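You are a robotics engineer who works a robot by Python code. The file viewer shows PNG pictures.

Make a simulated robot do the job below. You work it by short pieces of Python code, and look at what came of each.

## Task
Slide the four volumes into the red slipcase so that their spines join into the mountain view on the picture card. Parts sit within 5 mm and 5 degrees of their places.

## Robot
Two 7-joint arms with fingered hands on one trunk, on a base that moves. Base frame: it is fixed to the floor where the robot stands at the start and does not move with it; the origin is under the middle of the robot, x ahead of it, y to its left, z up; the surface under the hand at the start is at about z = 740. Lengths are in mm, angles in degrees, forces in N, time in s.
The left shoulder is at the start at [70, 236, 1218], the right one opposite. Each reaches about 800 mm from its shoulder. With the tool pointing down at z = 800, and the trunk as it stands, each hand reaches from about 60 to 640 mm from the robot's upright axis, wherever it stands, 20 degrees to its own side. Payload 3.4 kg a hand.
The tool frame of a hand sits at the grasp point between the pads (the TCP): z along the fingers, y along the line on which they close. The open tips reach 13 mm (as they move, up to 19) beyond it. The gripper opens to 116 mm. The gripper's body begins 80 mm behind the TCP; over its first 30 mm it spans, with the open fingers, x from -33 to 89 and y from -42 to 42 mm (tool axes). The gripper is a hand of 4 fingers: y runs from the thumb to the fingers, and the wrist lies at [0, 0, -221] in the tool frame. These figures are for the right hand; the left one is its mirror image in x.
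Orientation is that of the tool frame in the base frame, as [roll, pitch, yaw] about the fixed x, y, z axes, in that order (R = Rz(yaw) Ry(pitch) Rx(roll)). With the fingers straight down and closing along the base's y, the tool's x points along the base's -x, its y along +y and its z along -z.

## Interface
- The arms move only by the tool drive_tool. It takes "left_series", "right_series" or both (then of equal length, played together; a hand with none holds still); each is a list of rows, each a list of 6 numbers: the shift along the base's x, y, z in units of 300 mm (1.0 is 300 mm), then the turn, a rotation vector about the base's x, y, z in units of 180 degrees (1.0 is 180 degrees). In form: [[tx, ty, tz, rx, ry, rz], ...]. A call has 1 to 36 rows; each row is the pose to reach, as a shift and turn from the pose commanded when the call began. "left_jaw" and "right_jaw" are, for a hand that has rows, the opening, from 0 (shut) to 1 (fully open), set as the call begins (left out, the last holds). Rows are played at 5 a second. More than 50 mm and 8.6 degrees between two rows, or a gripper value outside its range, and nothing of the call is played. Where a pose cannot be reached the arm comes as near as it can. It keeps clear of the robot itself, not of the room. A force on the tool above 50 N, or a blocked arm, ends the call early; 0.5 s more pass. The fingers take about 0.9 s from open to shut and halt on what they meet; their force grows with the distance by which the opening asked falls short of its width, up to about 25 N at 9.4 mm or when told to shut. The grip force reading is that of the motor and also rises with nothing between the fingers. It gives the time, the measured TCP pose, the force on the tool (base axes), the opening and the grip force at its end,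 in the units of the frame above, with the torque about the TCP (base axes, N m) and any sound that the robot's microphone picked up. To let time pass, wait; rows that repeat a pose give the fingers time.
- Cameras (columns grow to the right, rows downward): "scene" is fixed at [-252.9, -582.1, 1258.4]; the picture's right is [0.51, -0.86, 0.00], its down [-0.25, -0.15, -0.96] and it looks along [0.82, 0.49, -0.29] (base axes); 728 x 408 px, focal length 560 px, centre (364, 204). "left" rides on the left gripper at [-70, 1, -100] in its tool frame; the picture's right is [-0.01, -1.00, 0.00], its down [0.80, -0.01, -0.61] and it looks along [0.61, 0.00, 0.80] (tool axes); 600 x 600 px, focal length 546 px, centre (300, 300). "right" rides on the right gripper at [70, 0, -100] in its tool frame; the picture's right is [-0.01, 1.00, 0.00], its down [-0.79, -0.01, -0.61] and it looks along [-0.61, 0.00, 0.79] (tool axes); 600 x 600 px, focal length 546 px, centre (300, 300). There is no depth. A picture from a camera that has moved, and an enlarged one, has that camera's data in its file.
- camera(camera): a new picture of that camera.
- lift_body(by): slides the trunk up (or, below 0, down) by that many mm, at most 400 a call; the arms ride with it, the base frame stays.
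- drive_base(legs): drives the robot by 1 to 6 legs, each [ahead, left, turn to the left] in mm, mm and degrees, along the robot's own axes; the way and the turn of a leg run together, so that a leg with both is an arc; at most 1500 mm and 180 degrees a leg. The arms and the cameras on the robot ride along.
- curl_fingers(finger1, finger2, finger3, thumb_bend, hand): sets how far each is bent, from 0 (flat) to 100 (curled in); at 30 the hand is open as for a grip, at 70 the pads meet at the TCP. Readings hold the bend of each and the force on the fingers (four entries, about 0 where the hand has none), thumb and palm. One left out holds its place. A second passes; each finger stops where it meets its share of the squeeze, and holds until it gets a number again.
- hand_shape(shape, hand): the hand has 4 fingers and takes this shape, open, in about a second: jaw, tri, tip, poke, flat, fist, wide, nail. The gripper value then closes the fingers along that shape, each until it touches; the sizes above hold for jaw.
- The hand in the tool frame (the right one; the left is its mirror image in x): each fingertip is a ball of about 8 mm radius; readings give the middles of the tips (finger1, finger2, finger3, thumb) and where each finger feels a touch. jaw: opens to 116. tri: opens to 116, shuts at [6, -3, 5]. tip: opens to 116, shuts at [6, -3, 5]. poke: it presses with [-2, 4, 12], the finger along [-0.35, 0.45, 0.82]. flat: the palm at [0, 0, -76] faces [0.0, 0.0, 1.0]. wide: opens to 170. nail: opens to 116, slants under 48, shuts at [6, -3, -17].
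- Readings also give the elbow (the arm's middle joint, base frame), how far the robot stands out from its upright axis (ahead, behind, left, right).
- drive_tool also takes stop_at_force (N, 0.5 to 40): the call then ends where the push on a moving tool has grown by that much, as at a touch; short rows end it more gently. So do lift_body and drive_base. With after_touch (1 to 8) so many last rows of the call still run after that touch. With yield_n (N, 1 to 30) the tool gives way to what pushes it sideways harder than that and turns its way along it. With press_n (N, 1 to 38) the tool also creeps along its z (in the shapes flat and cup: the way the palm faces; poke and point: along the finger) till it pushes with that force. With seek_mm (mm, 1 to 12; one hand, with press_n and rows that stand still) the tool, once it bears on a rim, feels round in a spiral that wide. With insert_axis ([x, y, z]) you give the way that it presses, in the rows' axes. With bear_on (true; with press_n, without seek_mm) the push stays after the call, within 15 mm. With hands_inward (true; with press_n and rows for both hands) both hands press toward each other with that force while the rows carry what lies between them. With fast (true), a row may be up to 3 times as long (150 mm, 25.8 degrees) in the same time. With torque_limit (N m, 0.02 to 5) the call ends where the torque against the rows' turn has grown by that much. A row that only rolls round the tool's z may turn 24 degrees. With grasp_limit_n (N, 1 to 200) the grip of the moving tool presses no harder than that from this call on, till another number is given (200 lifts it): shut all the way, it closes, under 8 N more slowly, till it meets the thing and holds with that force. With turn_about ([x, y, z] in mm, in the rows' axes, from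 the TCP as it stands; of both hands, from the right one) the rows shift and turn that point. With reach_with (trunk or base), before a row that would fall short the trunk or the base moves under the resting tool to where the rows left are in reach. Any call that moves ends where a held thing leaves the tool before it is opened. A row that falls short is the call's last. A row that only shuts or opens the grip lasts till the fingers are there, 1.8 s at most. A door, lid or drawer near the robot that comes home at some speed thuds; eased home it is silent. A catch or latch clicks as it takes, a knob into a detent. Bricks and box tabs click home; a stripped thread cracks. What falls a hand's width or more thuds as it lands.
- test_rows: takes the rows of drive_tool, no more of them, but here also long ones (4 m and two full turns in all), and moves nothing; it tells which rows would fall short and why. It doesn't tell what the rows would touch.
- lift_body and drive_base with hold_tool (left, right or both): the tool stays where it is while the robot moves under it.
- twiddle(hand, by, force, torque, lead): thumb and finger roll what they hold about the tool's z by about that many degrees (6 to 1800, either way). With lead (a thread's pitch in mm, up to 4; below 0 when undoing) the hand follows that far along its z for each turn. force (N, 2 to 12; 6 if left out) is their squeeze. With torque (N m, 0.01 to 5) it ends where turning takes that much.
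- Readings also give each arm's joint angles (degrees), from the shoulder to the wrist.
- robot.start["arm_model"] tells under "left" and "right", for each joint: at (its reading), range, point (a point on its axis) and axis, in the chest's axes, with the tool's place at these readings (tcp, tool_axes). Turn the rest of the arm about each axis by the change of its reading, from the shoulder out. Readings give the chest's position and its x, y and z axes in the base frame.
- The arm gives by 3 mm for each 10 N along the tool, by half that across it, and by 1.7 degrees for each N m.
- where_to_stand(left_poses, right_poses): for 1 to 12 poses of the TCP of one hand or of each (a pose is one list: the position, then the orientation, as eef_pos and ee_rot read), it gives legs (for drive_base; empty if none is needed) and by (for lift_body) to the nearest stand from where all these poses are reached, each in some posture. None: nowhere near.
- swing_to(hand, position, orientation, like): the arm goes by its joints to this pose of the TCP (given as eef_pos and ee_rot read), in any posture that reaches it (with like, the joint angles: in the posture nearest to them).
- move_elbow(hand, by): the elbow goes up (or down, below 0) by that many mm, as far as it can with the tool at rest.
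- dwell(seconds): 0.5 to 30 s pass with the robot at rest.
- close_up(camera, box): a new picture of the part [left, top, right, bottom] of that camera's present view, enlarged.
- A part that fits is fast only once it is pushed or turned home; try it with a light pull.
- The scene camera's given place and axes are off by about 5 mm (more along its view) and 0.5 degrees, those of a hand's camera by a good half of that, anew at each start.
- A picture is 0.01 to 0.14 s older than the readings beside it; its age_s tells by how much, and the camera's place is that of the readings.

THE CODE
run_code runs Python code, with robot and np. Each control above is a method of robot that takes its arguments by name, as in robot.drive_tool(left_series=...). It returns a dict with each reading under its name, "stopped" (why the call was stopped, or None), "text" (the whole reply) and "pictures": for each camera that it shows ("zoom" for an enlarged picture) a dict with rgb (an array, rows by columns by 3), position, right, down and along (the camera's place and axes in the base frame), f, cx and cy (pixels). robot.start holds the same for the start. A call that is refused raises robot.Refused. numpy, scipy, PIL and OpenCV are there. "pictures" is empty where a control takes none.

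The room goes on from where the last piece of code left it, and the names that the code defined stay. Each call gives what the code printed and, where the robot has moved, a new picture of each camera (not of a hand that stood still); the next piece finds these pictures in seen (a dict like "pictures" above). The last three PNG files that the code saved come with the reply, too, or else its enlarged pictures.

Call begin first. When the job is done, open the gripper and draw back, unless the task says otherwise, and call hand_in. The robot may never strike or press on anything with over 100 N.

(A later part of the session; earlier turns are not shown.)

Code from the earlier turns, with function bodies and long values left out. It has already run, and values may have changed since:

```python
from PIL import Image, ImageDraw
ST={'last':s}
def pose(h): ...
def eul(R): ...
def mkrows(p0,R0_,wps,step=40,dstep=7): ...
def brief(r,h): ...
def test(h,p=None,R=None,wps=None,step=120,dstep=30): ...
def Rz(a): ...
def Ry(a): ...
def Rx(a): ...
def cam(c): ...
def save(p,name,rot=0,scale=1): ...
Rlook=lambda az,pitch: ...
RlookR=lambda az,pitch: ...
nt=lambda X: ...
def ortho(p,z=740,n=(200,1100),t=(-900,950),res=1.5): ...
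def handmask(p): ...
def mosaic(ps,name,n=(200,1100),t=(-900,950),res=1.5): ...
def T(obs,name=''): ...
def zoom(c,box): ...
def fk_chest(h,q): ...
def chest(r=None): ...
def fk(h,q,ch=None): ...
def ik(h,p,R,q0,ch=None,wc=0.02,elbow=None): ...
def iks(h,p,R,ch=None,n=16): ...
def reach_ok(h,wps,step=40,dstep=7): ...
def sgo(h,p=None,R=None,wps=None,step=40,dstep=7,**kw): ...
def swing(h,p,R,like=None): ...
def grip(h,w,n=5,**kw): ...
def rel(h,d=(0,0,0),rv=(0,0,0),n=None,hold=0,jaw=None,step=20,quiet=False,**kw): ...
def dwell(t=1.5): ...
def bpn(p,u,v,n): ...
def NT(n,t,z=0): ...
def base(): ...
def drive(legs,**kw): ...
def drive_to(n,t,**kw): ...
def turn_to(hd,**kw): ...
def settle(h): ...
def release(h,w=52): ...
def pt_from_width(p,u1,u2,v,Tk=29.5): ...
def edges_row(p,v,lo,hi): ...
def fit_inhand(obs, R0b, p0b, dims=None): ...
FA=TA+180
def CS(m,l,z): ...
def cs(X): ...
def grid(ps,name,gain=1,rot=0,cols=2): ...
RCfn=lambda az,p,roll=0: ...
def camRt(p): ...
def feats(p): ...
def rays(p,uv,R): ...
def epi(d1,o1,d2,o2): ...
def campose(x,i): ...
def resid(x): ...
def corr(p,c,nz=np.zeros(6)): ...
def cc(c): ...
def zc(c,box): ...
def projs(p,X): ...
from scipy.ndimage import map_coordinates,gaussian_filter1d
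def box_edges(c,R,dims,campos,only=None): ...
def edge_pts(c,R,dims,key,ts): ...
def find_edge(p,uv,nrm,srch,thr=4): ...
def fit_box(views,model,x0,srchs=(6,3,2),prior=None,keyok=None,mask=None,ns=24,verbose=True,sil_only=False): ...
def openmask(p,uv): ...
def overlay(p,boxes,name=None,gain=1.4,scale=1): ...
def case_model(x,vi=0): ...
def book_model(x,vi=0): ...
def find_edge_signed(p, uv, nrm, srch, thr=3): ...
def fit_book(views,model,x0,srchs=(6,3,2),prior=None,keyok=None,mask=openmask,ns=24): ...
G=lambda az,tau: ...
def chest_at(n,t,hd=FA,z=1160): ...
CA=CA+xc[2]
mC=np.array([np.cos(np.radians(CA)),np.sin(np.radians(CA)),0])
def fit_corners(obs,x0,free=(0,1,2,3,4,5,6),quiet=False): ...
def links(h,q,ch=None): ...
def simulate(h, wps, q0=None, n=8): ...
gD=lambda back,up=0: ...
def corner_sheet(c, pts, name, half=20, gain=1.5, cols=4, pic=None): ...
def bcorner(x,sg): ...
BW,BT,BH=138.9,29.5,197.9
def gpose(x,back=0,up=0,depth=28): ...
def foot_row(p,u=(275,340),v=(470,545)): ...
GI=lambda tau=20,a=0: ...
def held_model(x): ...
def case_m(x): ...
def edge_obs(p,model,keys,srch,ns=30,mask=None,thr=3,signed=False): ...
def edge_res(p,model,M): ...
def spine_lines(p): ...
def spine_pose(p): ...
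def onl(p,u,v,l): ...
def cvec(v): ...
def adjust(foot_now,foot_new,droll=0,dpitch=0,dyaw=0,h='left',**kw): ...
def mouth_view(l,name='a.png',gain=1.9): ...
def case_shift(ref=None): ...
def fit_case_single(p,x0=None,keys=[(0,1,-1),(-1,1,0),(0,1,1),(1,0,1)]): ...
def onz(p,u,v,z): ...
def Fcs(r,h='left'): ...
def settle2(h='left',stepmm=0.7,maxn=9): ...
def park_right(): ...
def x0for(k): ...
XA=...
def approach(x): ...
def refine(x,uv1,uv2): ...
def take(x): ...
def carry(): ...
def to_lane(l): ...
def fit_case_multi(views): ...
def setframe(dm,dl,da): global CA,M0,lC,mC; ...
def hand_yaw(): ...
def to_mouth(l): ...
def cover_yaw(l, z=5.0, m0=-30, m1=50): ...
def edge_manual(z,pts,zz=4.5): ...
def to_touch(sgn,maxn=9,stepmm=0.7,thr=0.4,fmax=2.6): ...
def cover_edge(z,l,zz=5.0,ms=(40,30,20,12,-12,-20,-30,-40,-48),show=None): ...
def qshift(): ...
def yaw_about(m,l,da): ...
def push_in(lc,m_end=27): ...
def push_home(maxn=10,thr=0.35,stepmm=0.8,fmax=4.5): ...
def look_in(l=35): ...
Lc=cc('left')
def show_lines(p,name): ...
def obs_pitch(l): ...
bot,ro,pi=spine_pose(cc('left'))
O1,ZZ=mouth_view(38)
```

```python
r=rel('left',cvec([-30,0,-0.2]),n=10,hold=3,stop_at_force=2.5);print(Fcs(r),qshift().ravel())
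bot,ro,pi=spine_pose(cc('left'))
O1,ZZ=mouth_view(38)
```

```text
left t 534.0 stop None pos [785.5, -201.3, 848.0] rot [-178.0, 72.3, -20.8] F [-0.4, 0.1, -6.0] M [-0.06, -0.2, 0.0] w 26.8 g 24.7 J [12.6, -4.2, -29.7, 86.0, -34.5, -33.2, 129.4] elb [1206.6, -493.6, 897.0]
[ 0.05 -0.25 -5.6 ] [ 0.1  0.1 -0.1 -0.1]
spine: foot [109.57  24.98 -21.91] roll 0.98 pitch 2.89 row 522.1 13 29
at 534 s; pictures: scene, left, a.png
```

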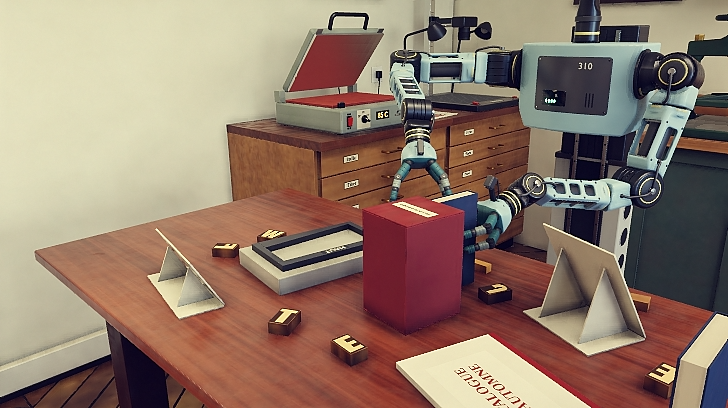

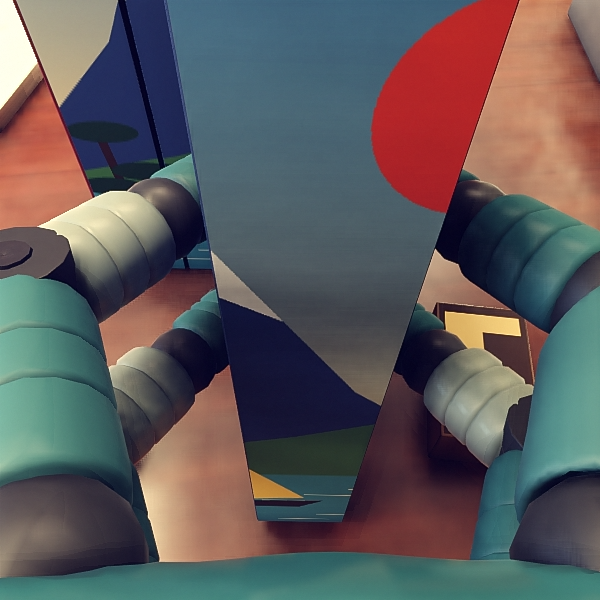

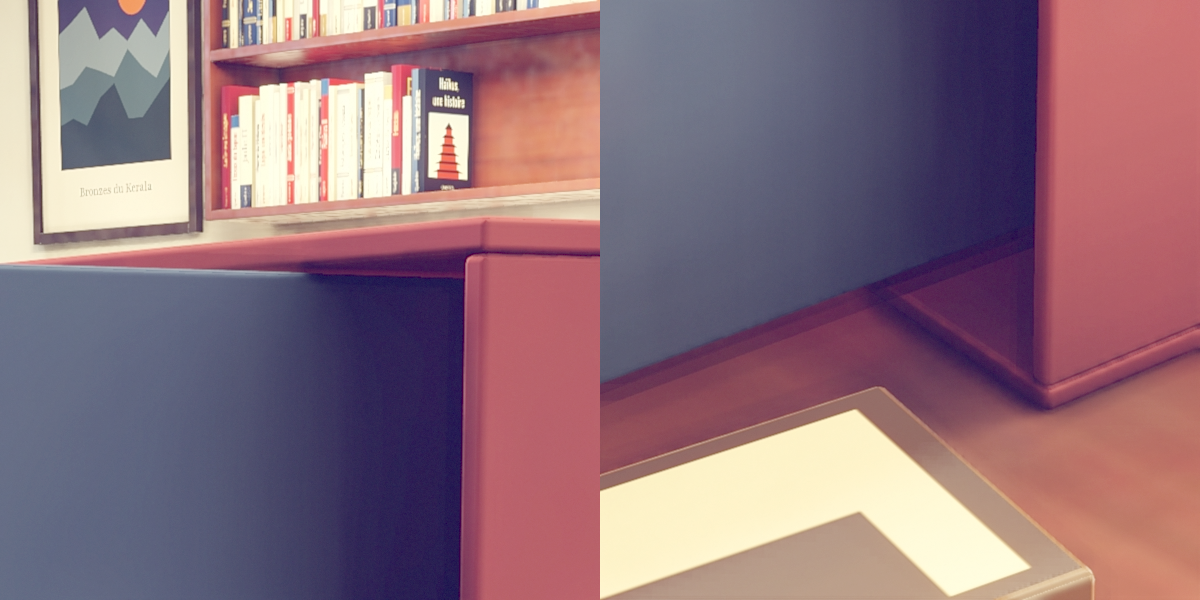

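```python
r=rel('left',cvec([-53,0,0]),n=15,hold=3,stop_at_force=2.5);print(Fcs(r),qshift().ravel(),cs(pose('left')[0]))
bot,ro,pi=spine_pose(cc('left'))
O1,ZZ=mouth_view(38);save(O1,'b.png',180)
cover_edge(ZZ[1],38,ms=(38,34,30,25,20,15,10,-10,-15))
```

```text
left t 538.3 stop None pos [737.9, -181.7, 847.4] rot [-178.1, 72.3, -21.0] F [-0.3, -0.6, -5.4] M [-0.08, -0.19, -0.02] w 27.2 g 24.5 J [22.9, -8.8, -26.4, 70.4, -35.3, -28.3, 130.7] elb [1165.3, -464.6, 918.9]
[ 0.06  0.16 -5.81] [-0.2 -0.  -0.1 -0.1] [ 33.64  23.5  107.4 ]
spine: foot [63.05 23.39  4.02] roll -0.05 pitch -0.08 row 521.7 39 38
[[37.5, 36.7], [33.5, 36.7], [29.5, 36.7], [24.5, 36.9], [19.5, 36.9], [14.6, 37.1], [9.5, 37.1], [-10.3, 37.4], [-15.2, 37.6]] 
l at mouth 37.28 yaw -0.95
at 538 s; pictures: scene, left, a.png, b.png
```

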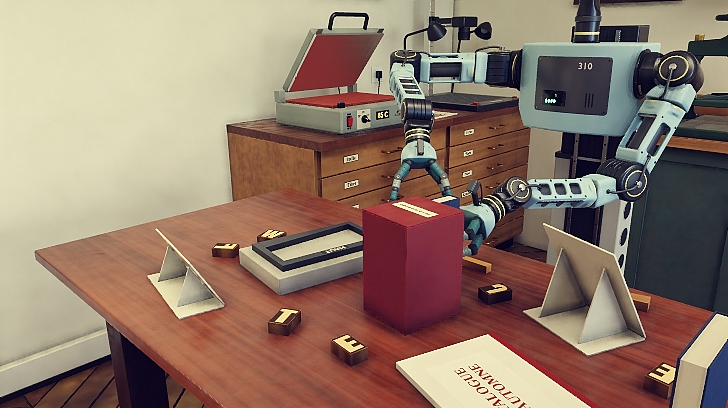

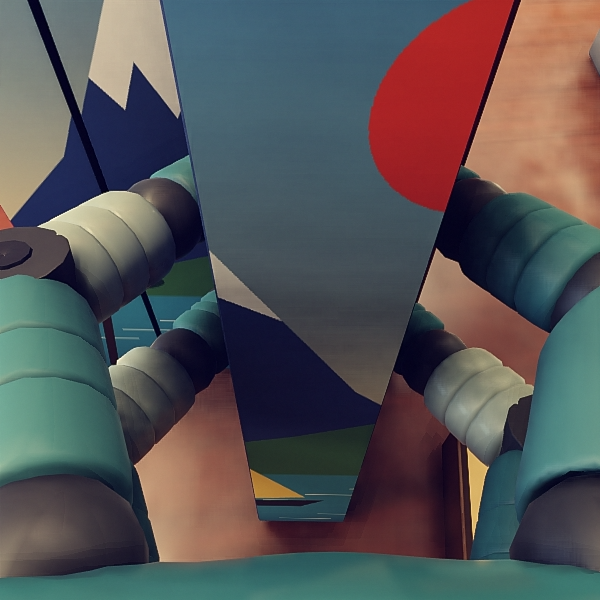

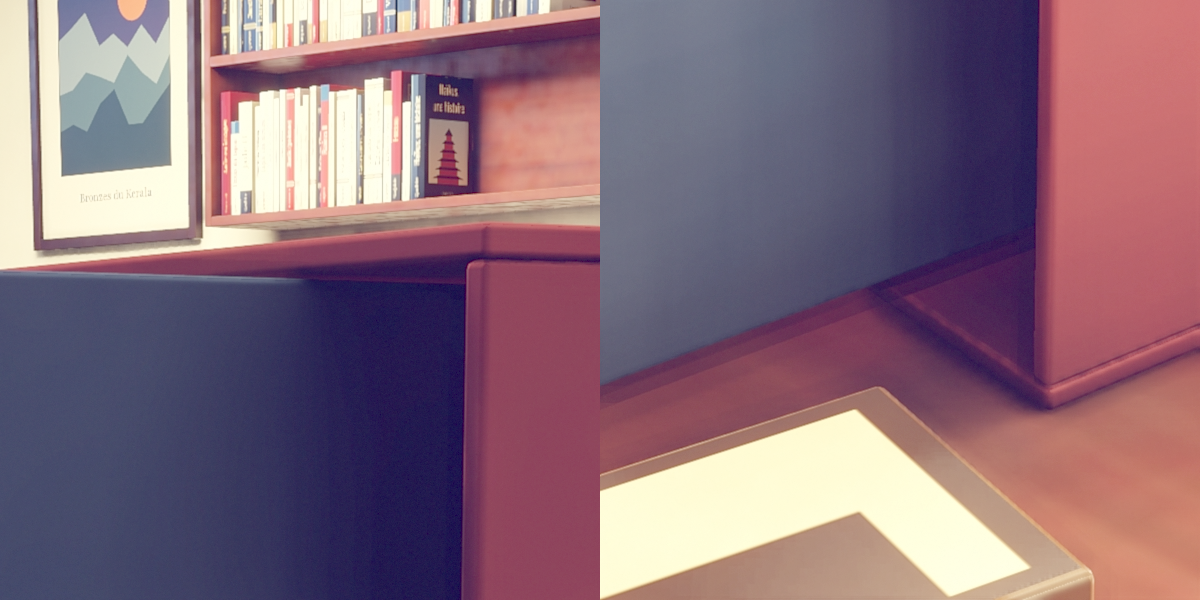

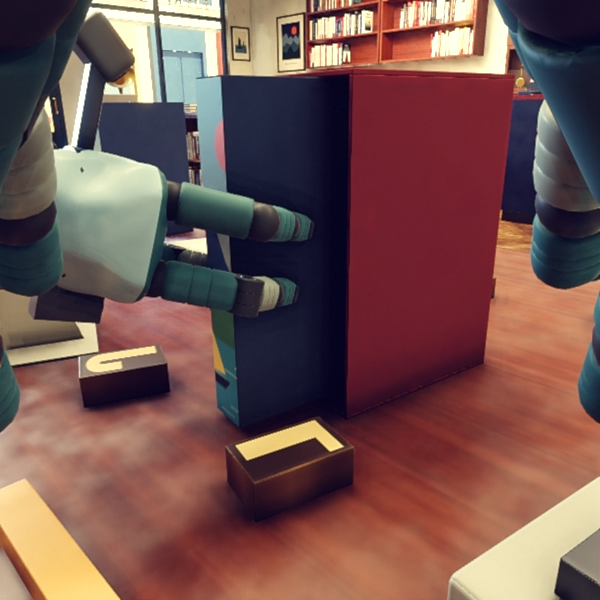

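```python
print(onz(ZZ[1],150,192,1),onz(ZZ[1],0,253,1))
yaw_about(0,23,0.6)
r=rel('left',cvec([-3.5,-6.5,0]),n=5,hold=3,stop_at_force=2.5);print(Fcs(r))
to_touch(-1,maxn=12,stepmm=0.7,thr=0.5,fmax=3.0)
bot,ro,pi=spine_pose(cc('left'))
O1,ZZ=mouth_view(28)
cover_edge(ZZ[1],28,ms=(38,34,30,25,20,15,10,-10,-15,-20))
```

```text
[ 1.77 63.74  1.  ] [-19.48  64.17   1.  ]
left t 542.0 stop None pos [732.9, -185.8, 848.7] rot [-177.2, 72.3, -19.5] F [-0.5, 0.7, -5.8] M [-0.07, -0.2, 0.0] w 26.9 g 24.8 J [23.4, -8.6, -25.7, 69.8, -34.9, -28.1, 130.6] elb [1164.4, -463.5, 920.2]
[ 0.27  0.04 -5.63]
0 tcp [ 30.38  17.11 108.  ] F [-0.18  0.42 -5.79] M [-0.1, -0.21, -0.04] case [-0.1  0.   0.   0. ]
1 tcp [ 30.38  17.11 107.9 ] F [ 0.05 -0.05 -5.72] M [-0.1, -0.24, -0.04] case [-0.1  0.   0.   0. ]
2 tcp [ 31.22  15.4  107.2 ] F [-0.08  0.42 -5.4 ] M [-0.09, -0.21, -0.01] case [-0.1  0.   0.1 -0.1]
3 tcp [ 29.69  13.88 108.6 ] F [ 0.14  0.23 -5.96] M [-0.1, -0.22, -0.09] case [-0.1  0.   0.1 -0.1]
4 tcp [ 30.81  13.81 108.6 ] F [-0.35  0.94 -5.4 ] M [-0.13, -0.17, -0.13] case [ 0.   0.   0.1 -0.1]
5 tcp [ 30.34  12.09 108.5 ] F [ 0.96  2.41 -6.23] M [-0.14, -0.15, -0.13] case [-0.1  0.   0.  -0.4]
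6 tcp [ 30.34  12.09 108.5 ] F [ 0.69  2.6  -6.98] M [-0.05, -0.17, -0.1] case [-0.1  0.   0.  -0.4]
7 tcp [ 30.95  12.46 108.9 ] F [ 1.21  3.36 -7.12] M [-0.07, -0.21, -0.15] case [ 0.3 -0.3  0.1 -1.9]
Traceback (most recent call last):
  File "code99", line 6, in <module>
    bot,ro,pi=spine_pose(cc('left'))
              ~~~~~~~~~~^^^^^^^^^^^^
  File "code61", line 43, in spine_pose
    (a,na),(b,nb)=spine_lines(p);vf=foot_row(p)
                  ~~~~~~~~~~~^^^
  File "code61", line 40, in spine_lines
    out.append((np.polyfit(pts[best,0],pts[best,1],1),int(best.sum())))
                ~~~~~~~~~~^^^^^^^^^^^^^^^^^^^^^^^^^^^
TypeError: expected 1D vector for x
at 550 s; pictures: scene, left, 637_zoom.png, 639_zoom.png, 641_zoom.png
```

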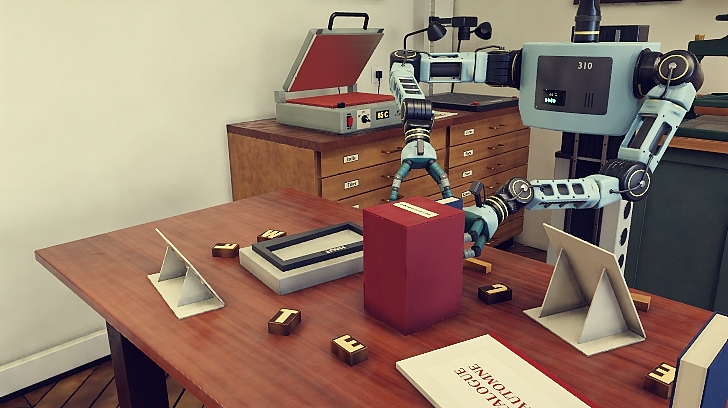

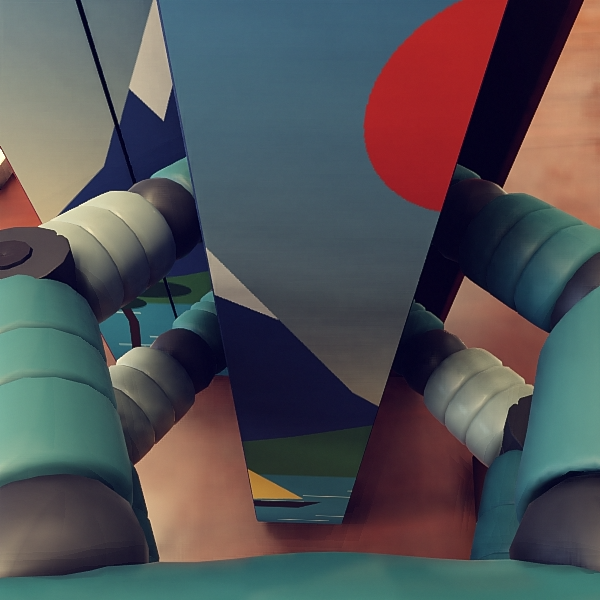

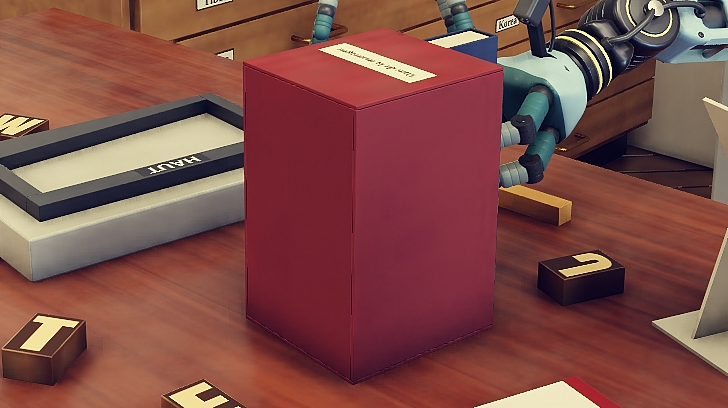

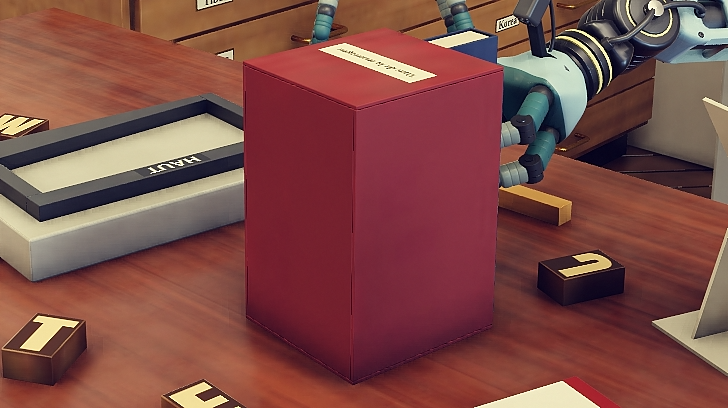

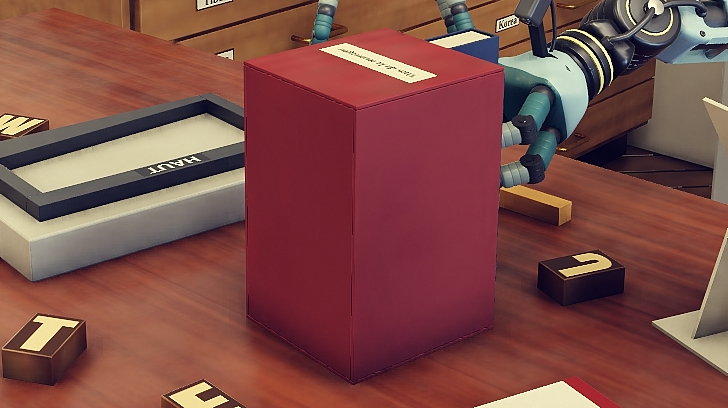

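```python
for i in range(4):
    r=rel('left',cvec([0,0.6,0]),n=1,hold=3,quiet=True);F=Fcs(r);print(cs(pose('left')[0]),F,r['left_moment'],qshift().ravel())
    if F[1]<1.5:break
settle2()
grip('left',32,n=3);grip('left',44,n=3)
r=rel('left',cvec([62,0,0]),step=8,hold=1,stop_at_force=3)
case_shift();save(cc('right'),'b.png',180)
```

```text
[ 28.98  13.25 108.6 ] [ 0.43  1.54 -5.55] [-0.1, -0.17, -0.17] [ 0.1 -0.3 -0.3 -0.7]
[ 28.94  13.35 108.5 ] [-0.14  0.95 -5.43] [-0.07, -0.19, -0.12] [ 0.1 -0.3 -0.3 -0.7]
  settle [ 28.98  13.25 108.5 ] [-0.19  1.41 -5.35] [-0.03, -0.21, -0.12]
  settle [ 29.71  12.8  106.4 ] [ 0.01  0.25 -5.77] [-0.05, -0.19, -0.06]
  settle [ 28.41  12.8  107.3 ] [ 0.45  0.73 -5.24] [-0.06, -0.23, -0.1]
  settle [ 28.32  12.76 107.3 ] [ 0.54  1.03 -5.26] [-0.03, -0.21, -0.15]
  settle [ 28.65  12.24 105.1 ] [ 0.59  1.09 -3.99] [-0.05, -0.15, -0.09]
  settle [ 28.65  12.24 105.1 ] [ 0.89  1.32 -3.87] [-0.01, -0.14, -0.11]
  settle [ 28.62  12.56 104.8 ] [ 0.25  0.61 -0.97] [-0.1, -0.13, -0.12]
left t 562.5 stop None pos [729.3, -190.0, 844.5] rot [-178.1, 72.5, -20.2] F [-0.8, -0.2, 0.6] M [0.01, 0.0, 0.0] w 31.6 g 0.1 J [24.1, -7.9, -26.3, 68.2, -36.6, -27.3, 133.4] elb [1161.7, -468.3, 921.9]
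  fingers [0.9, 0.5, 0.4, 0.0, 0.5, 0.0] [[-18.8, 22.6, 4.6], [18.6, 22.8, 3.9], [19.0, -21.5, 4.0], [-19.0, -22.5, 4.7]]
left t 563.4 stop None pos [729.1, -189.8, 844.0] rot [-178.1, 72.5, -20.2] F [-0.8, -0.4, -0.5] M [-0.01, 0.02, 0.01] w 43.6 g 0.1 J [24.1, -8.0, -26.3, 68.1, -36.7, -27.2, 133.5] elb [1161.7, -466.8, 924.3]
  fingers [0.0, 0.0, 0.0, 0.0, 0.1, 0.0] [[-18.7, 30.6, 4.3], [18.9, 30.2, 5.7], [19.1, -29.6, 3.9], [-17.9, -30.6, 4.7]]
left t 566.4 stop None pos [786.9, -215.0, 843.0] rot [-178.2, 72.5, -20.3] F [0.9, 0.0, 0.2] M [-0.03, 0.03, -0.01] w 43.6 g 0.1 J [11.5, -3.1, -29.2, 86.6, -35.4, -32.5, 130.6] elb [1209.0, -499.9, 895.6]
case shift (m,l) at label ends [[-0.1, -0.5, 0.9], [-0.0, -1.9, 0.91]]
at 566 s; pictures: scene, left, b.png
```

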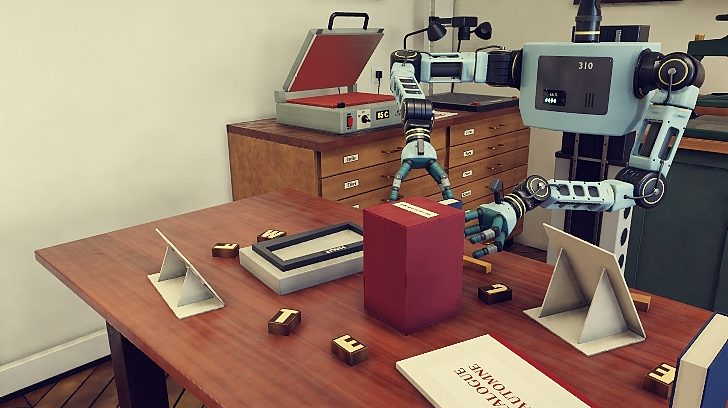

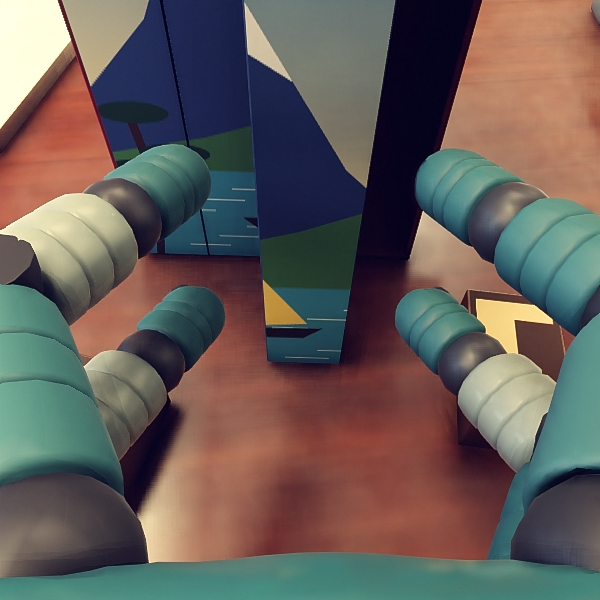

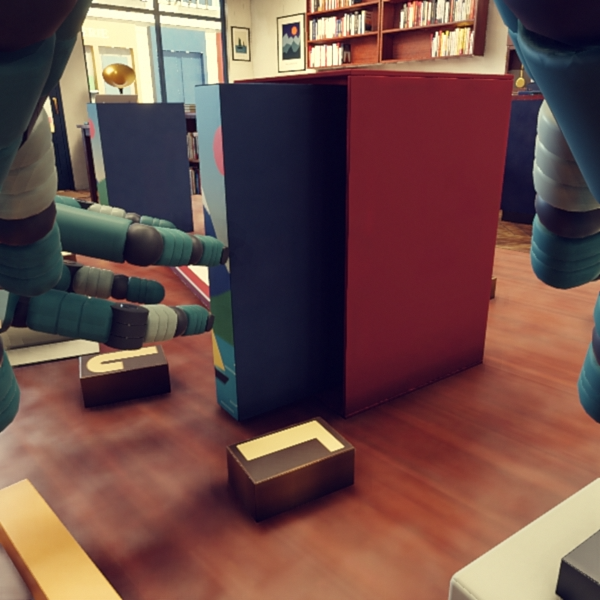

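```python
push_in(13,29)
r=rel('left',cvec([-3,-0.6,0]),step=1.5,hold=3,stop_at_force=3);print(Fcs(r),cs(pose('left')[0]),qshift().ravel())
push_home(fmax=5.5)
r=rel('left',cvec([45,0,0]),step=10,hold=1)
O1,ZZ=mouth_view(28)
Lk4,zk4=look_in(44)
```

```text
left t 568.2 stop None pos [787.0, -214.7, 843.0] rot [-178.2, 72.5, -20.3] F [1.0, 0.3, -0.7] M [-0.05, 0.0, 0.03] w 5.9 g 0.1 J [11.5, -3.1, -29.2, 86.6, -35.4, -32.5, 130.6] elb [1209.0, -499.9, 895.6]
  fingers [0.0, 0.1, 0.1, 0.1, 0.0, 0.0] [[-18.9, 11.1, 4.6], [19.4, 11.1, 4.0], [18.9, -11.4, 3.6], [-18.2, -11.6, 4.8]]
left t 569.5 stop None pos [787.0, -211.9, 810.7] rot [-177.0, 72.2, -19.7] F [-0.5, 0.5, -0.5] M [0.02, 0.05, 0.02] w 6.5 g 0.0 J [10.4, -5.0, -26.9, 80.6, -40.1, -26.3, 133.8] elb [1215.1, -492.6, 896.5]
left t 574.5 stop None pos [730.8, -191.5, 810.0] rot [-177.1, 72.5, -19.9] F [2.9, -1.2, 1.3] M [0.07, 0.08, -0.06] w 6.1 g 0.1 J [23.6, -9.8, -23.3, 61.2, -44.7, -20.4, 139.3] elb [1165.6, -459.6, 919.9]
[2.81 0.   1.07] [30.94 11.7  70.  ] [-0.2 -2.3 -0.4 -2. ]
left t 576.3 stop None pos [727.8, -189.6, 809.4] rot [-177.5, 72.2, -20.0] F [1.4, -1.2, 0.0] M [0.0, 0.02, 0.04] w 9.1 g 0.1 J [24.3, -10.0, -22.9, 60.1, -45.0, -20.1, 139.5] elb [1164.4, -455.2, 927.2]
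[ 2.09  0.15 -0.1 ] [27.44 12.27 69.4 ] [-0.2 -2.3 -0.4 -2. ]
0 tcp [26.88 12.58 69.7 ] F [2.53 0.04 0.1 ] [0. 0. 0. 0.]
1 tcp [27.48 12.18 69.6 ] F [2.49 0.42 0.08] [0. 0. 0. 0.]
2 tcp [25.18 11.96 69.1 ] F [ 3.2  -0.06 -1.14] [-0.1  0.   0.   0. ]
3 tcp [25.27 12.77 69.9 ] F [ 4.78 -0.13 -0.61] [-0.1  0.  -0.1  0.1]
4 tcp [23.38 11.09 69.5 ] F [ 6.28  0.44 -0.9 ] [-0.5 -0.1 -0.3  0.2]
left t 582.4 stop None pos [765.0, -207.5, 811.2] rot [-177.2, 72.2, -20.1] F [0.1, 0.8, 0.4] M [-0.01, -0.01, 0.03] w 7.5 g 0.0 J [15.0, -6.4, -25.6, 74.3, -40.1, -24.3, 134.3] elb [1197.6, -480.1, 907.6]
left t 584.5 stop None pos [805.6, -188.2, 888.5] rot [-179.9, 78.3, -23.1] F [0.0, 1.0, 0.2] M [-0.03, 0.04, 0.0] w 115.1 g 0.2 J [8.8, -7.3, -30.2, 91.5, -42.4, -31.7, 130.4] elb [1227.4, -482.2, 897.7]
at 585 s; pictures: scene, left, a.png, b.png
```

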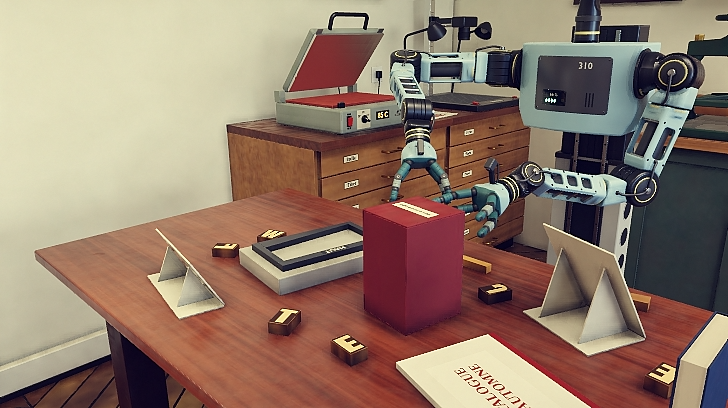

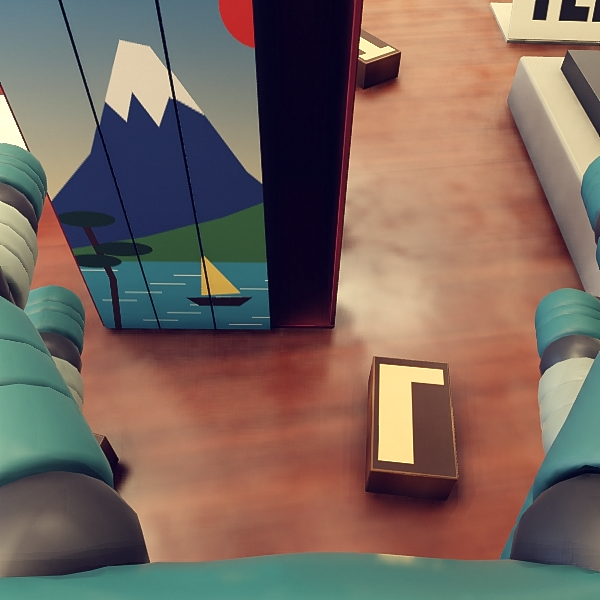

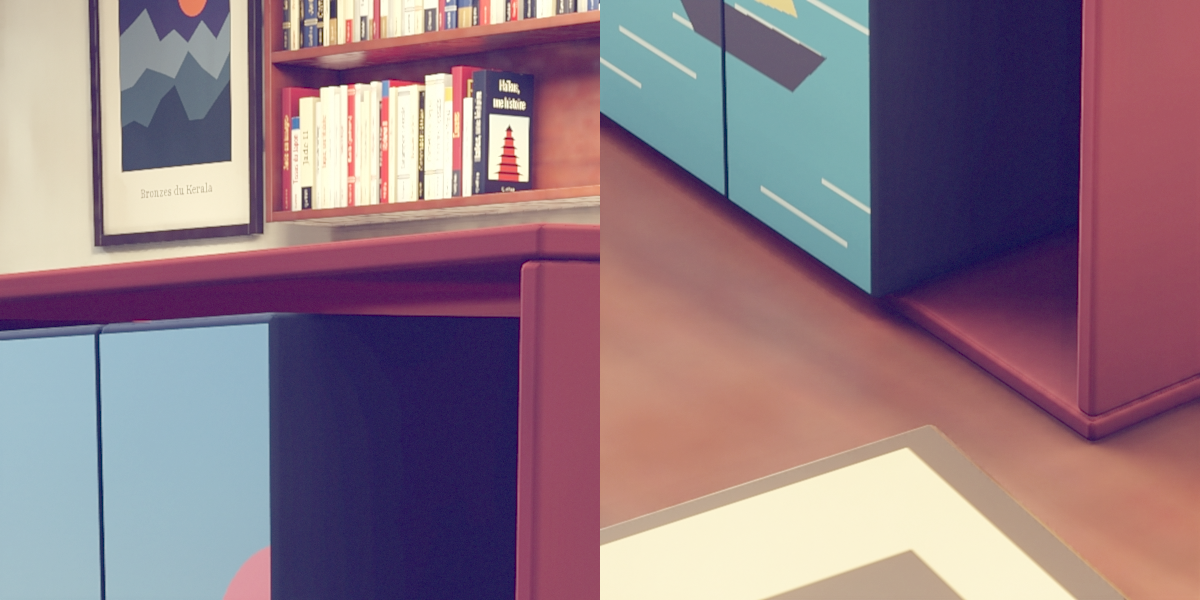

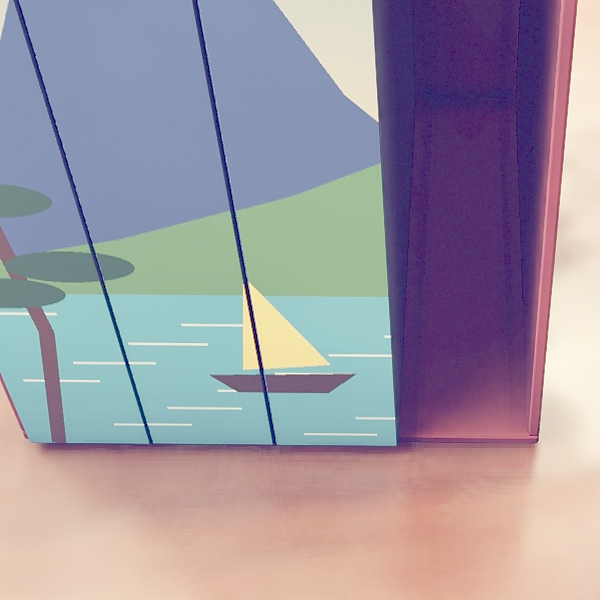

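```python
for nm,uv in[('D left',(29,442)),('DB',(151,443)),('BC',(274,444)),('C right',(398,445)),('C back',(415,98)),('back right',(518,98)),('wall inner',(530,435)),('wall outer',(539,435))]: print(nm,onz(zk4,*uv,3.5))
print('L block foot',onz(Lk4,365,491,1),onz(Lk4,447,501,1),'top',onz(Lk4,374,357,24),onz(Lk4,371,472,24))
u,v=projs(Lk4,CS(0,43,15));za=zc('left',[u-50,v-50,u+50,v+50]);u,v=projs(Lk4,CS(0,43,135));zb=zc('left',[u-62,0,u+62,124]);grid([za,zb],'a.png',2.4)
Rs=cc('right');print('stick',[onz(Rs,*uv,16) for uv in[(573,120),(478,0)]])
save(Rs,'b.png')
```

```text
D left [  2.56 -62.45   3.5 ]
DB [  2.67 -32.49   3.5 ]
BC [ 2.77 -2.29  3.5 ]
C right [ 2.88 28.17  3.5 ]
C back [-136.88   28.53    3.5 ]
back right [-137.22   61.55    3.5 ]
wall inner [-0.45 60.72  3.5 ]
wall outer [-0.46 62.95  3.5 ]
L block foot [91.11 73.06  1.  ] [ 95.4  108.82   1.  ] top [34.94 79.38 24.  ] [92.11 73.23 24.  ]
stick [array([181.81,  28.01,  16.  ]), array([167.02, 126.98,  16.  ])]
at 585 s; pictures: a.png, b.png
```

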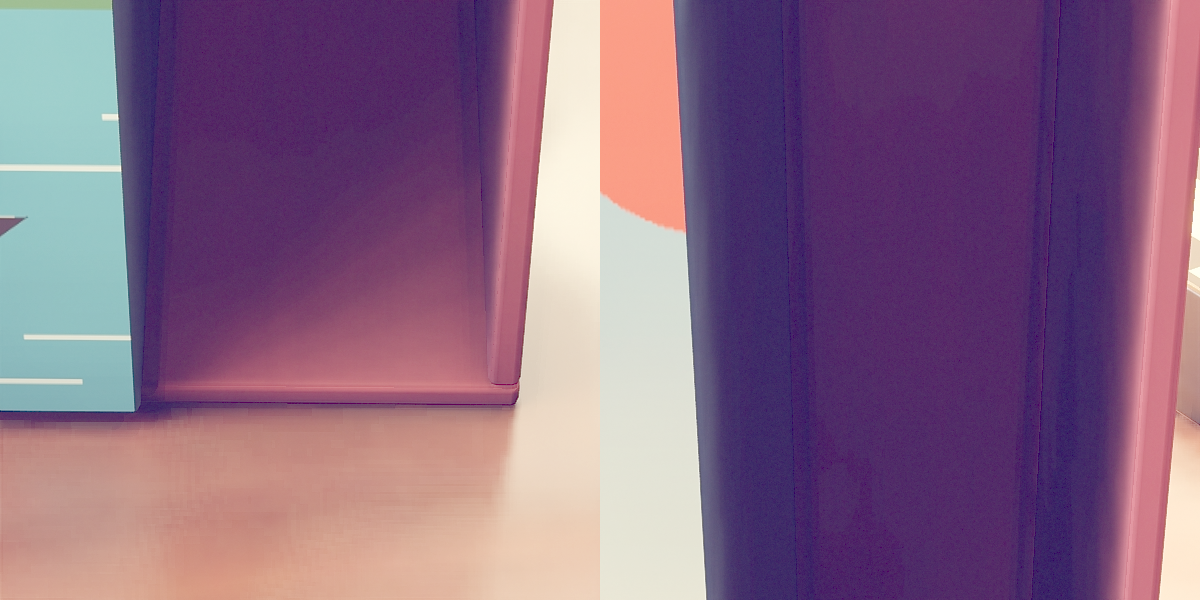

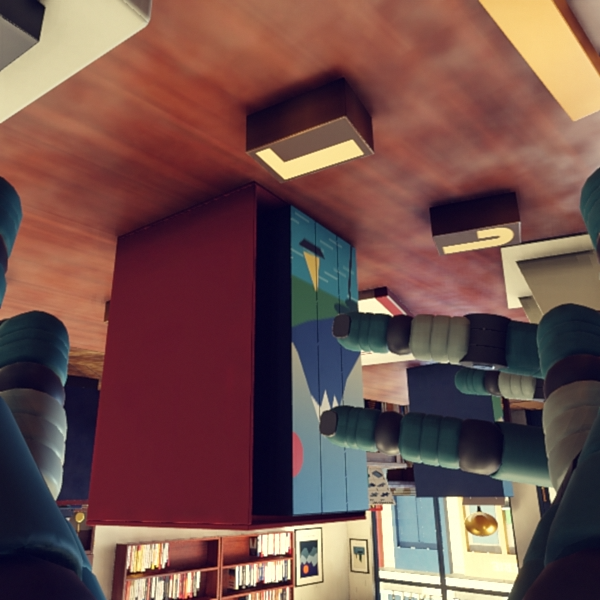

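```python
BT=30.0
def pt_from_width(p,u1,u2,v,Tk=30.0):
    dep=p['f']*Tk/abs(u2-u1);u=(u1+u2)/2
    return np.array(p['position'])+dep*(np.array(p['along'])+np.array(p['right'])*(u-p['cx'])/p['f']+np.array(p['down'])*(v-p['cy'])/p['f'])
park_right()
sgo('left',wps=[(CS(130,20,200),GI(15)),(NT(880,-100,1060),G(FA,25))],step=30)
drive_to(1410,-400);drive_to(1335,-380)
print(nt(pose('left')[0]),nt(np.array(ST['last']['left_elbow'])))
approach(XA)
```

```text
right t 587.1 stop None pos [1073.6, 15.5, 1131.5] rot [-179.9, 10.0, 25.7] F [0.2, 0.5, -0.3] M [0.0, -0.01, 0.02] w 114.3 g 0.0 J [124.8, 70.6, -91.9, 116.3, -66.9, 102.1, 101.2] elb [1347.4, 179.1, 1223.4]
left t 589.6 stop None pos [827.9, -310.6, 1060.8] rot [179.4, 65.0, -14.7] F [0.3, -0.8, -0.7] M [0.0, 0.02, 0.0] w 115.1 g 0.1 J [21.3, -4.0, -23.1, 126.2, -17.7, -85.6, 105.3] elb [1164.9, -488.0, 913.8]
drive stop None [1269.6 -729.3  167. ] nt [1410. -396.    0.] out [587.0, 263.0, 292.0, 550.0] FL [0.2, -0.7, -0.2] FR [-0.2, -0.3, 0.0]
drive stop None [1198.4 -695.   167.1] nt [1332. -380.    0.] out [589.0, 263.0, 290.0, 552.0] FL [-0.3, -0.1, 0.2] FR [0.3, -0.1, -0.5]
[ 774. -499. 1060.] [1145. -592.  916.]
[ 21.   9. -24. 106. -13. -59. 119.] 0.0 32 elbow [1146. -648.  914.] wrist [ 901. -522. 1044.]
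[ 17.   3. -21.  83. -26. -34. 126.] 0.0 26 elbow [1162. -619.  904.] wrist [ 874. -522.  917.]
[ 35.  -2. -19.  54. -28. -24. 130.] 0.0 21 elbow [1087. -598.  951.] wrist [ 794. -522.  917.]
left t 596.8 stop None pos [517.5, -670.8, 844.0] rot [-179.8, 70.3, -14.1] F [1.2, -0.4, 1.0] M [0.0, 0.02, -0.04] w 52.3 g 0.1 J [14.8, -2.2, -15.6, 83.8, -25.1, -31.7, 118.5] elb [990.0, -870.4, 902.7]
at 597 s; pictures: scene, right, left
```

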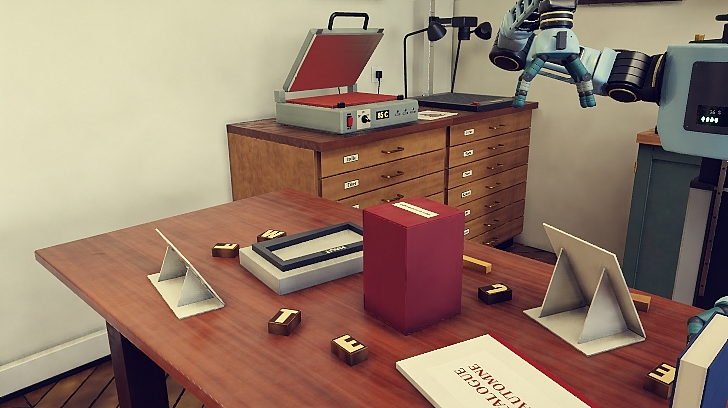

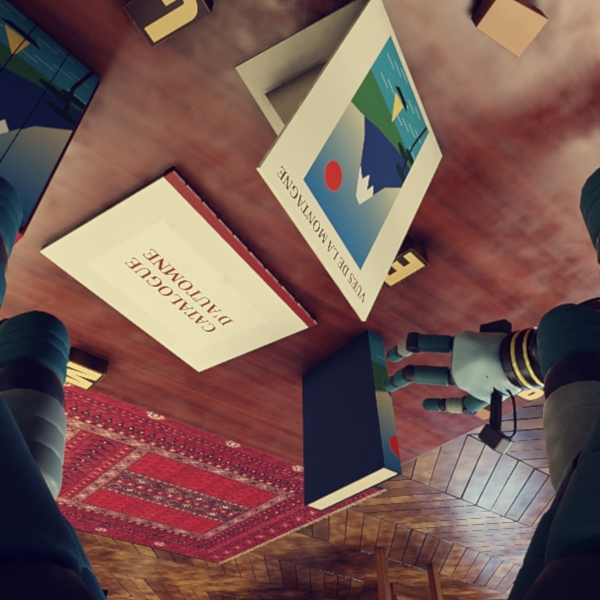

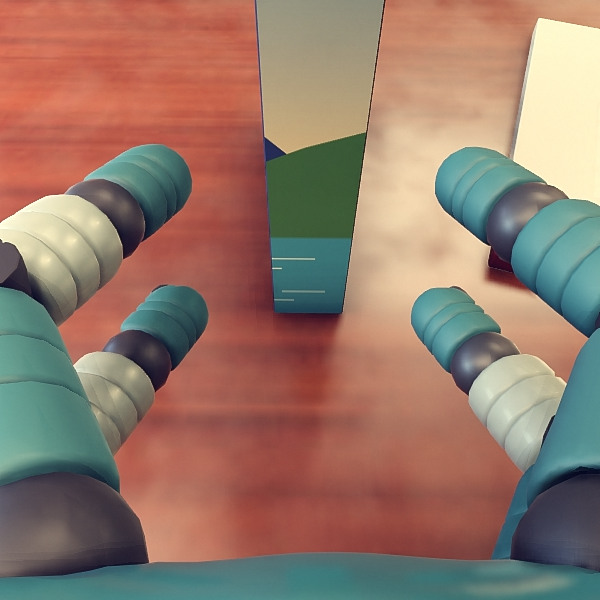

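```python
XA=refine(XA,(274,313),(343,313.5))
take(XA)
carry()
```

```text
foot by width [ 615. -520.  742.] by table [ 614. -520.  740.] expected [ 614. -521.  740.]
left t 600.6 stop None pos [440.3, -647.6, 840.0] rot [179.0, 69.9, -15.0] F [0.6, 0.2, -0.6] M [-0.04, 0.02, -0.03] w 52.3 g 0.1 J [34.1, -6.8, -11.4, 54.4, -30.3, -22.4, 123.1] elb [915.3, -834.0, 948.1]
left t 603.0 stop None pos [440.2, -647.0, 839.1] rot [178.8, 69.7, -15.1] F [-1.8, -1.3, -0.9] M [-0.06, -0.03, 0.04] w 24.5 g 25.1 J [34.2, -6.9, -11.3, 54.3, -30.4, -22.5, 123.1] elb [913.8, -831.5, 954.0]
  fingers [24.3, 23.8, 22.8, 0.1, 24.2, 0.0] [[-19.4, 21.2, 5.0], [19.4, 21.2, 4.6], [19.9, -19.0, 4.1], [-18.9, -18.7, 4.0]]
left t 605.6 stop None pos [439.3, -646.4, 884.2] rot [179.6, 69.7, -14.5] F [0.2, 0.0, -5.3] M [-0.09, -0.22, -0.01] w 24.6 g 24.9 J [34.4, -4.1, -15.3, 63.6, -21.5, -31.5, 118.3] elb [911.4, -846.1, 951.1]
left t 608.5 stop None pos [584.8, -684.4, 914.9] rot [179.6, 69.8, -14.5] F [-0.2, -0.1, -5.3] M [-0.05, -0.25, -0.02] w 24.4 g 25.4 J [5.3, 1.4, -19.5, 110.8, -21.2, -49.2, 113.6] elb [1025.4, -896.9, 889.5]
foot row 503.32385261797026 508.0521527557389
chest [1196.4, -693.1, 1308.2] [ 736. -520. 1065.] elbow [1220. -617. 1039.]
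drive stop None [1297.9 -724.6  167.1] nt [1436. -384.    0.] out [626.0, 263.0, 294.0, 551.0] FL [0.0, 0.7, -5.3] FR [0.6, 0.0, -0.9]
drive stop None [1407.7 -326.7  166.6] nt [1445.   29.    0.] out [626.0, 263.0, 293.0, 552.0] FL [0.2, 0.3, -5.8] FR [-0.1, -0.2, -0.3]
[ 846. -108. 1064.] [135.81 -75.2  324.1 ] row 508.61458526628314
at 616 s; pictures: scene, right, left
```

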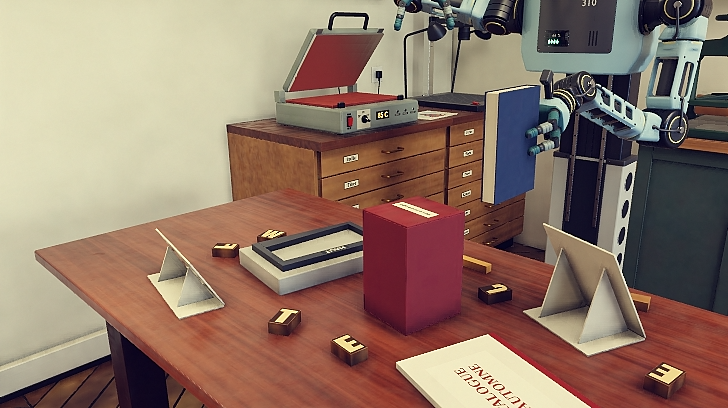

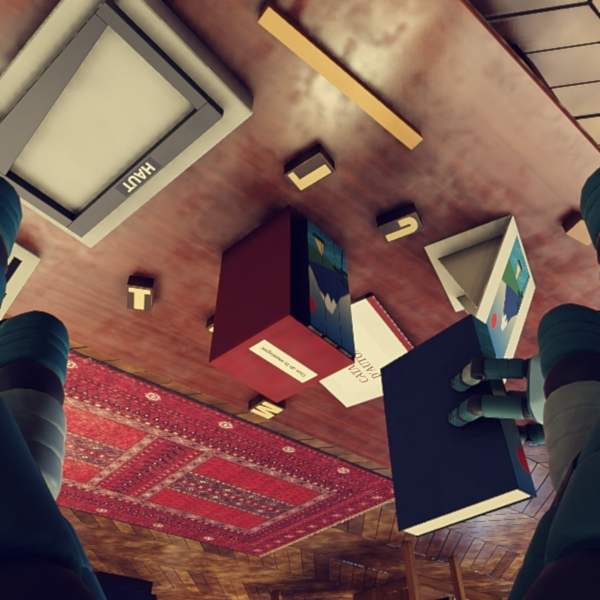

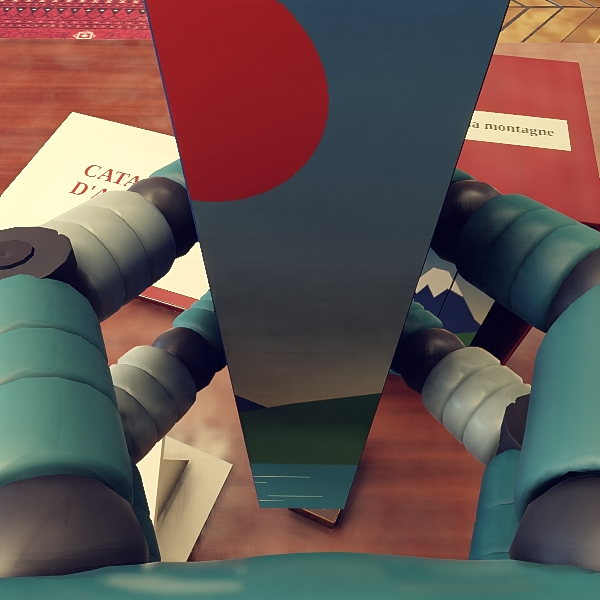

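```python
sgo('left',CS(185,-20,335),GI(19),step=20,dstep=3)
drive_to(1425,85);print(cs(pose('left')[0]))
OBS1=(CS(135,215,152),RlookR(CA+180+54,33))
Rtop=to_lane(44)
Lc=cc('left');bot,ro,pi=spine_pose(Lc);show_lines(Lc,'a.png')
```

```text
left t 617.4 stop None pos [859.7, -282.3, 1075.3] rot [179.6, 70.7, -23.2] F [-0.4, -0.3, -6.9] M [-0.03, -0.21, 0.0] w 24.5 g 24.4 J [-2.7, 5.4, -25.8, 122.4, -18.8, -49.9, 111.3] elb [1269.9, -549.8, 1033.8]
drive stop None [1400.  -265.4  167. ] nt [1422.   86.    0.] out [569.0, 263.0, 315.0, 549.0] FL [-0.6, -0.2, -5.0] FR [0.0, 0.0, 0.4]
[157.43  29.84 335.4 ]
left t 620.3 stop None pos [866.8, -213.9, 1062.5] rot [179.6, 70.7, -23.1] F [0.1, -0.8, -4.6] M [-0.08, -0.2, 0.0] w 24.5 g 24.9 J [-5.5, 3.7, -27.4, 121.6, -22.9, -47.5, 112.6] elb [1281.3, -484.5, 1033.1]
chest [1397.5, -264.3, 1159.3] [165.39  43.33 174.  ]
right t 626.4 stop None pos [908.9, -43.9, 891.9] rot [179.8, 32.7, 30.9] F [0.1, -0.3, 0.8] M [0.0, 0.02, 0.04] w 114.3 g 0.2 J [91.7, 49.5, -106.3, 109.0, -106.1, 44.3, 112.3] elb [1231.0, 212.5, 1160.0]
spine: foot [195.58  42.83  70.85] roll -0.62 pitch -0.88 row 511.6 26 43
at 626 s; pictures: scene, right, left, a.png
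```

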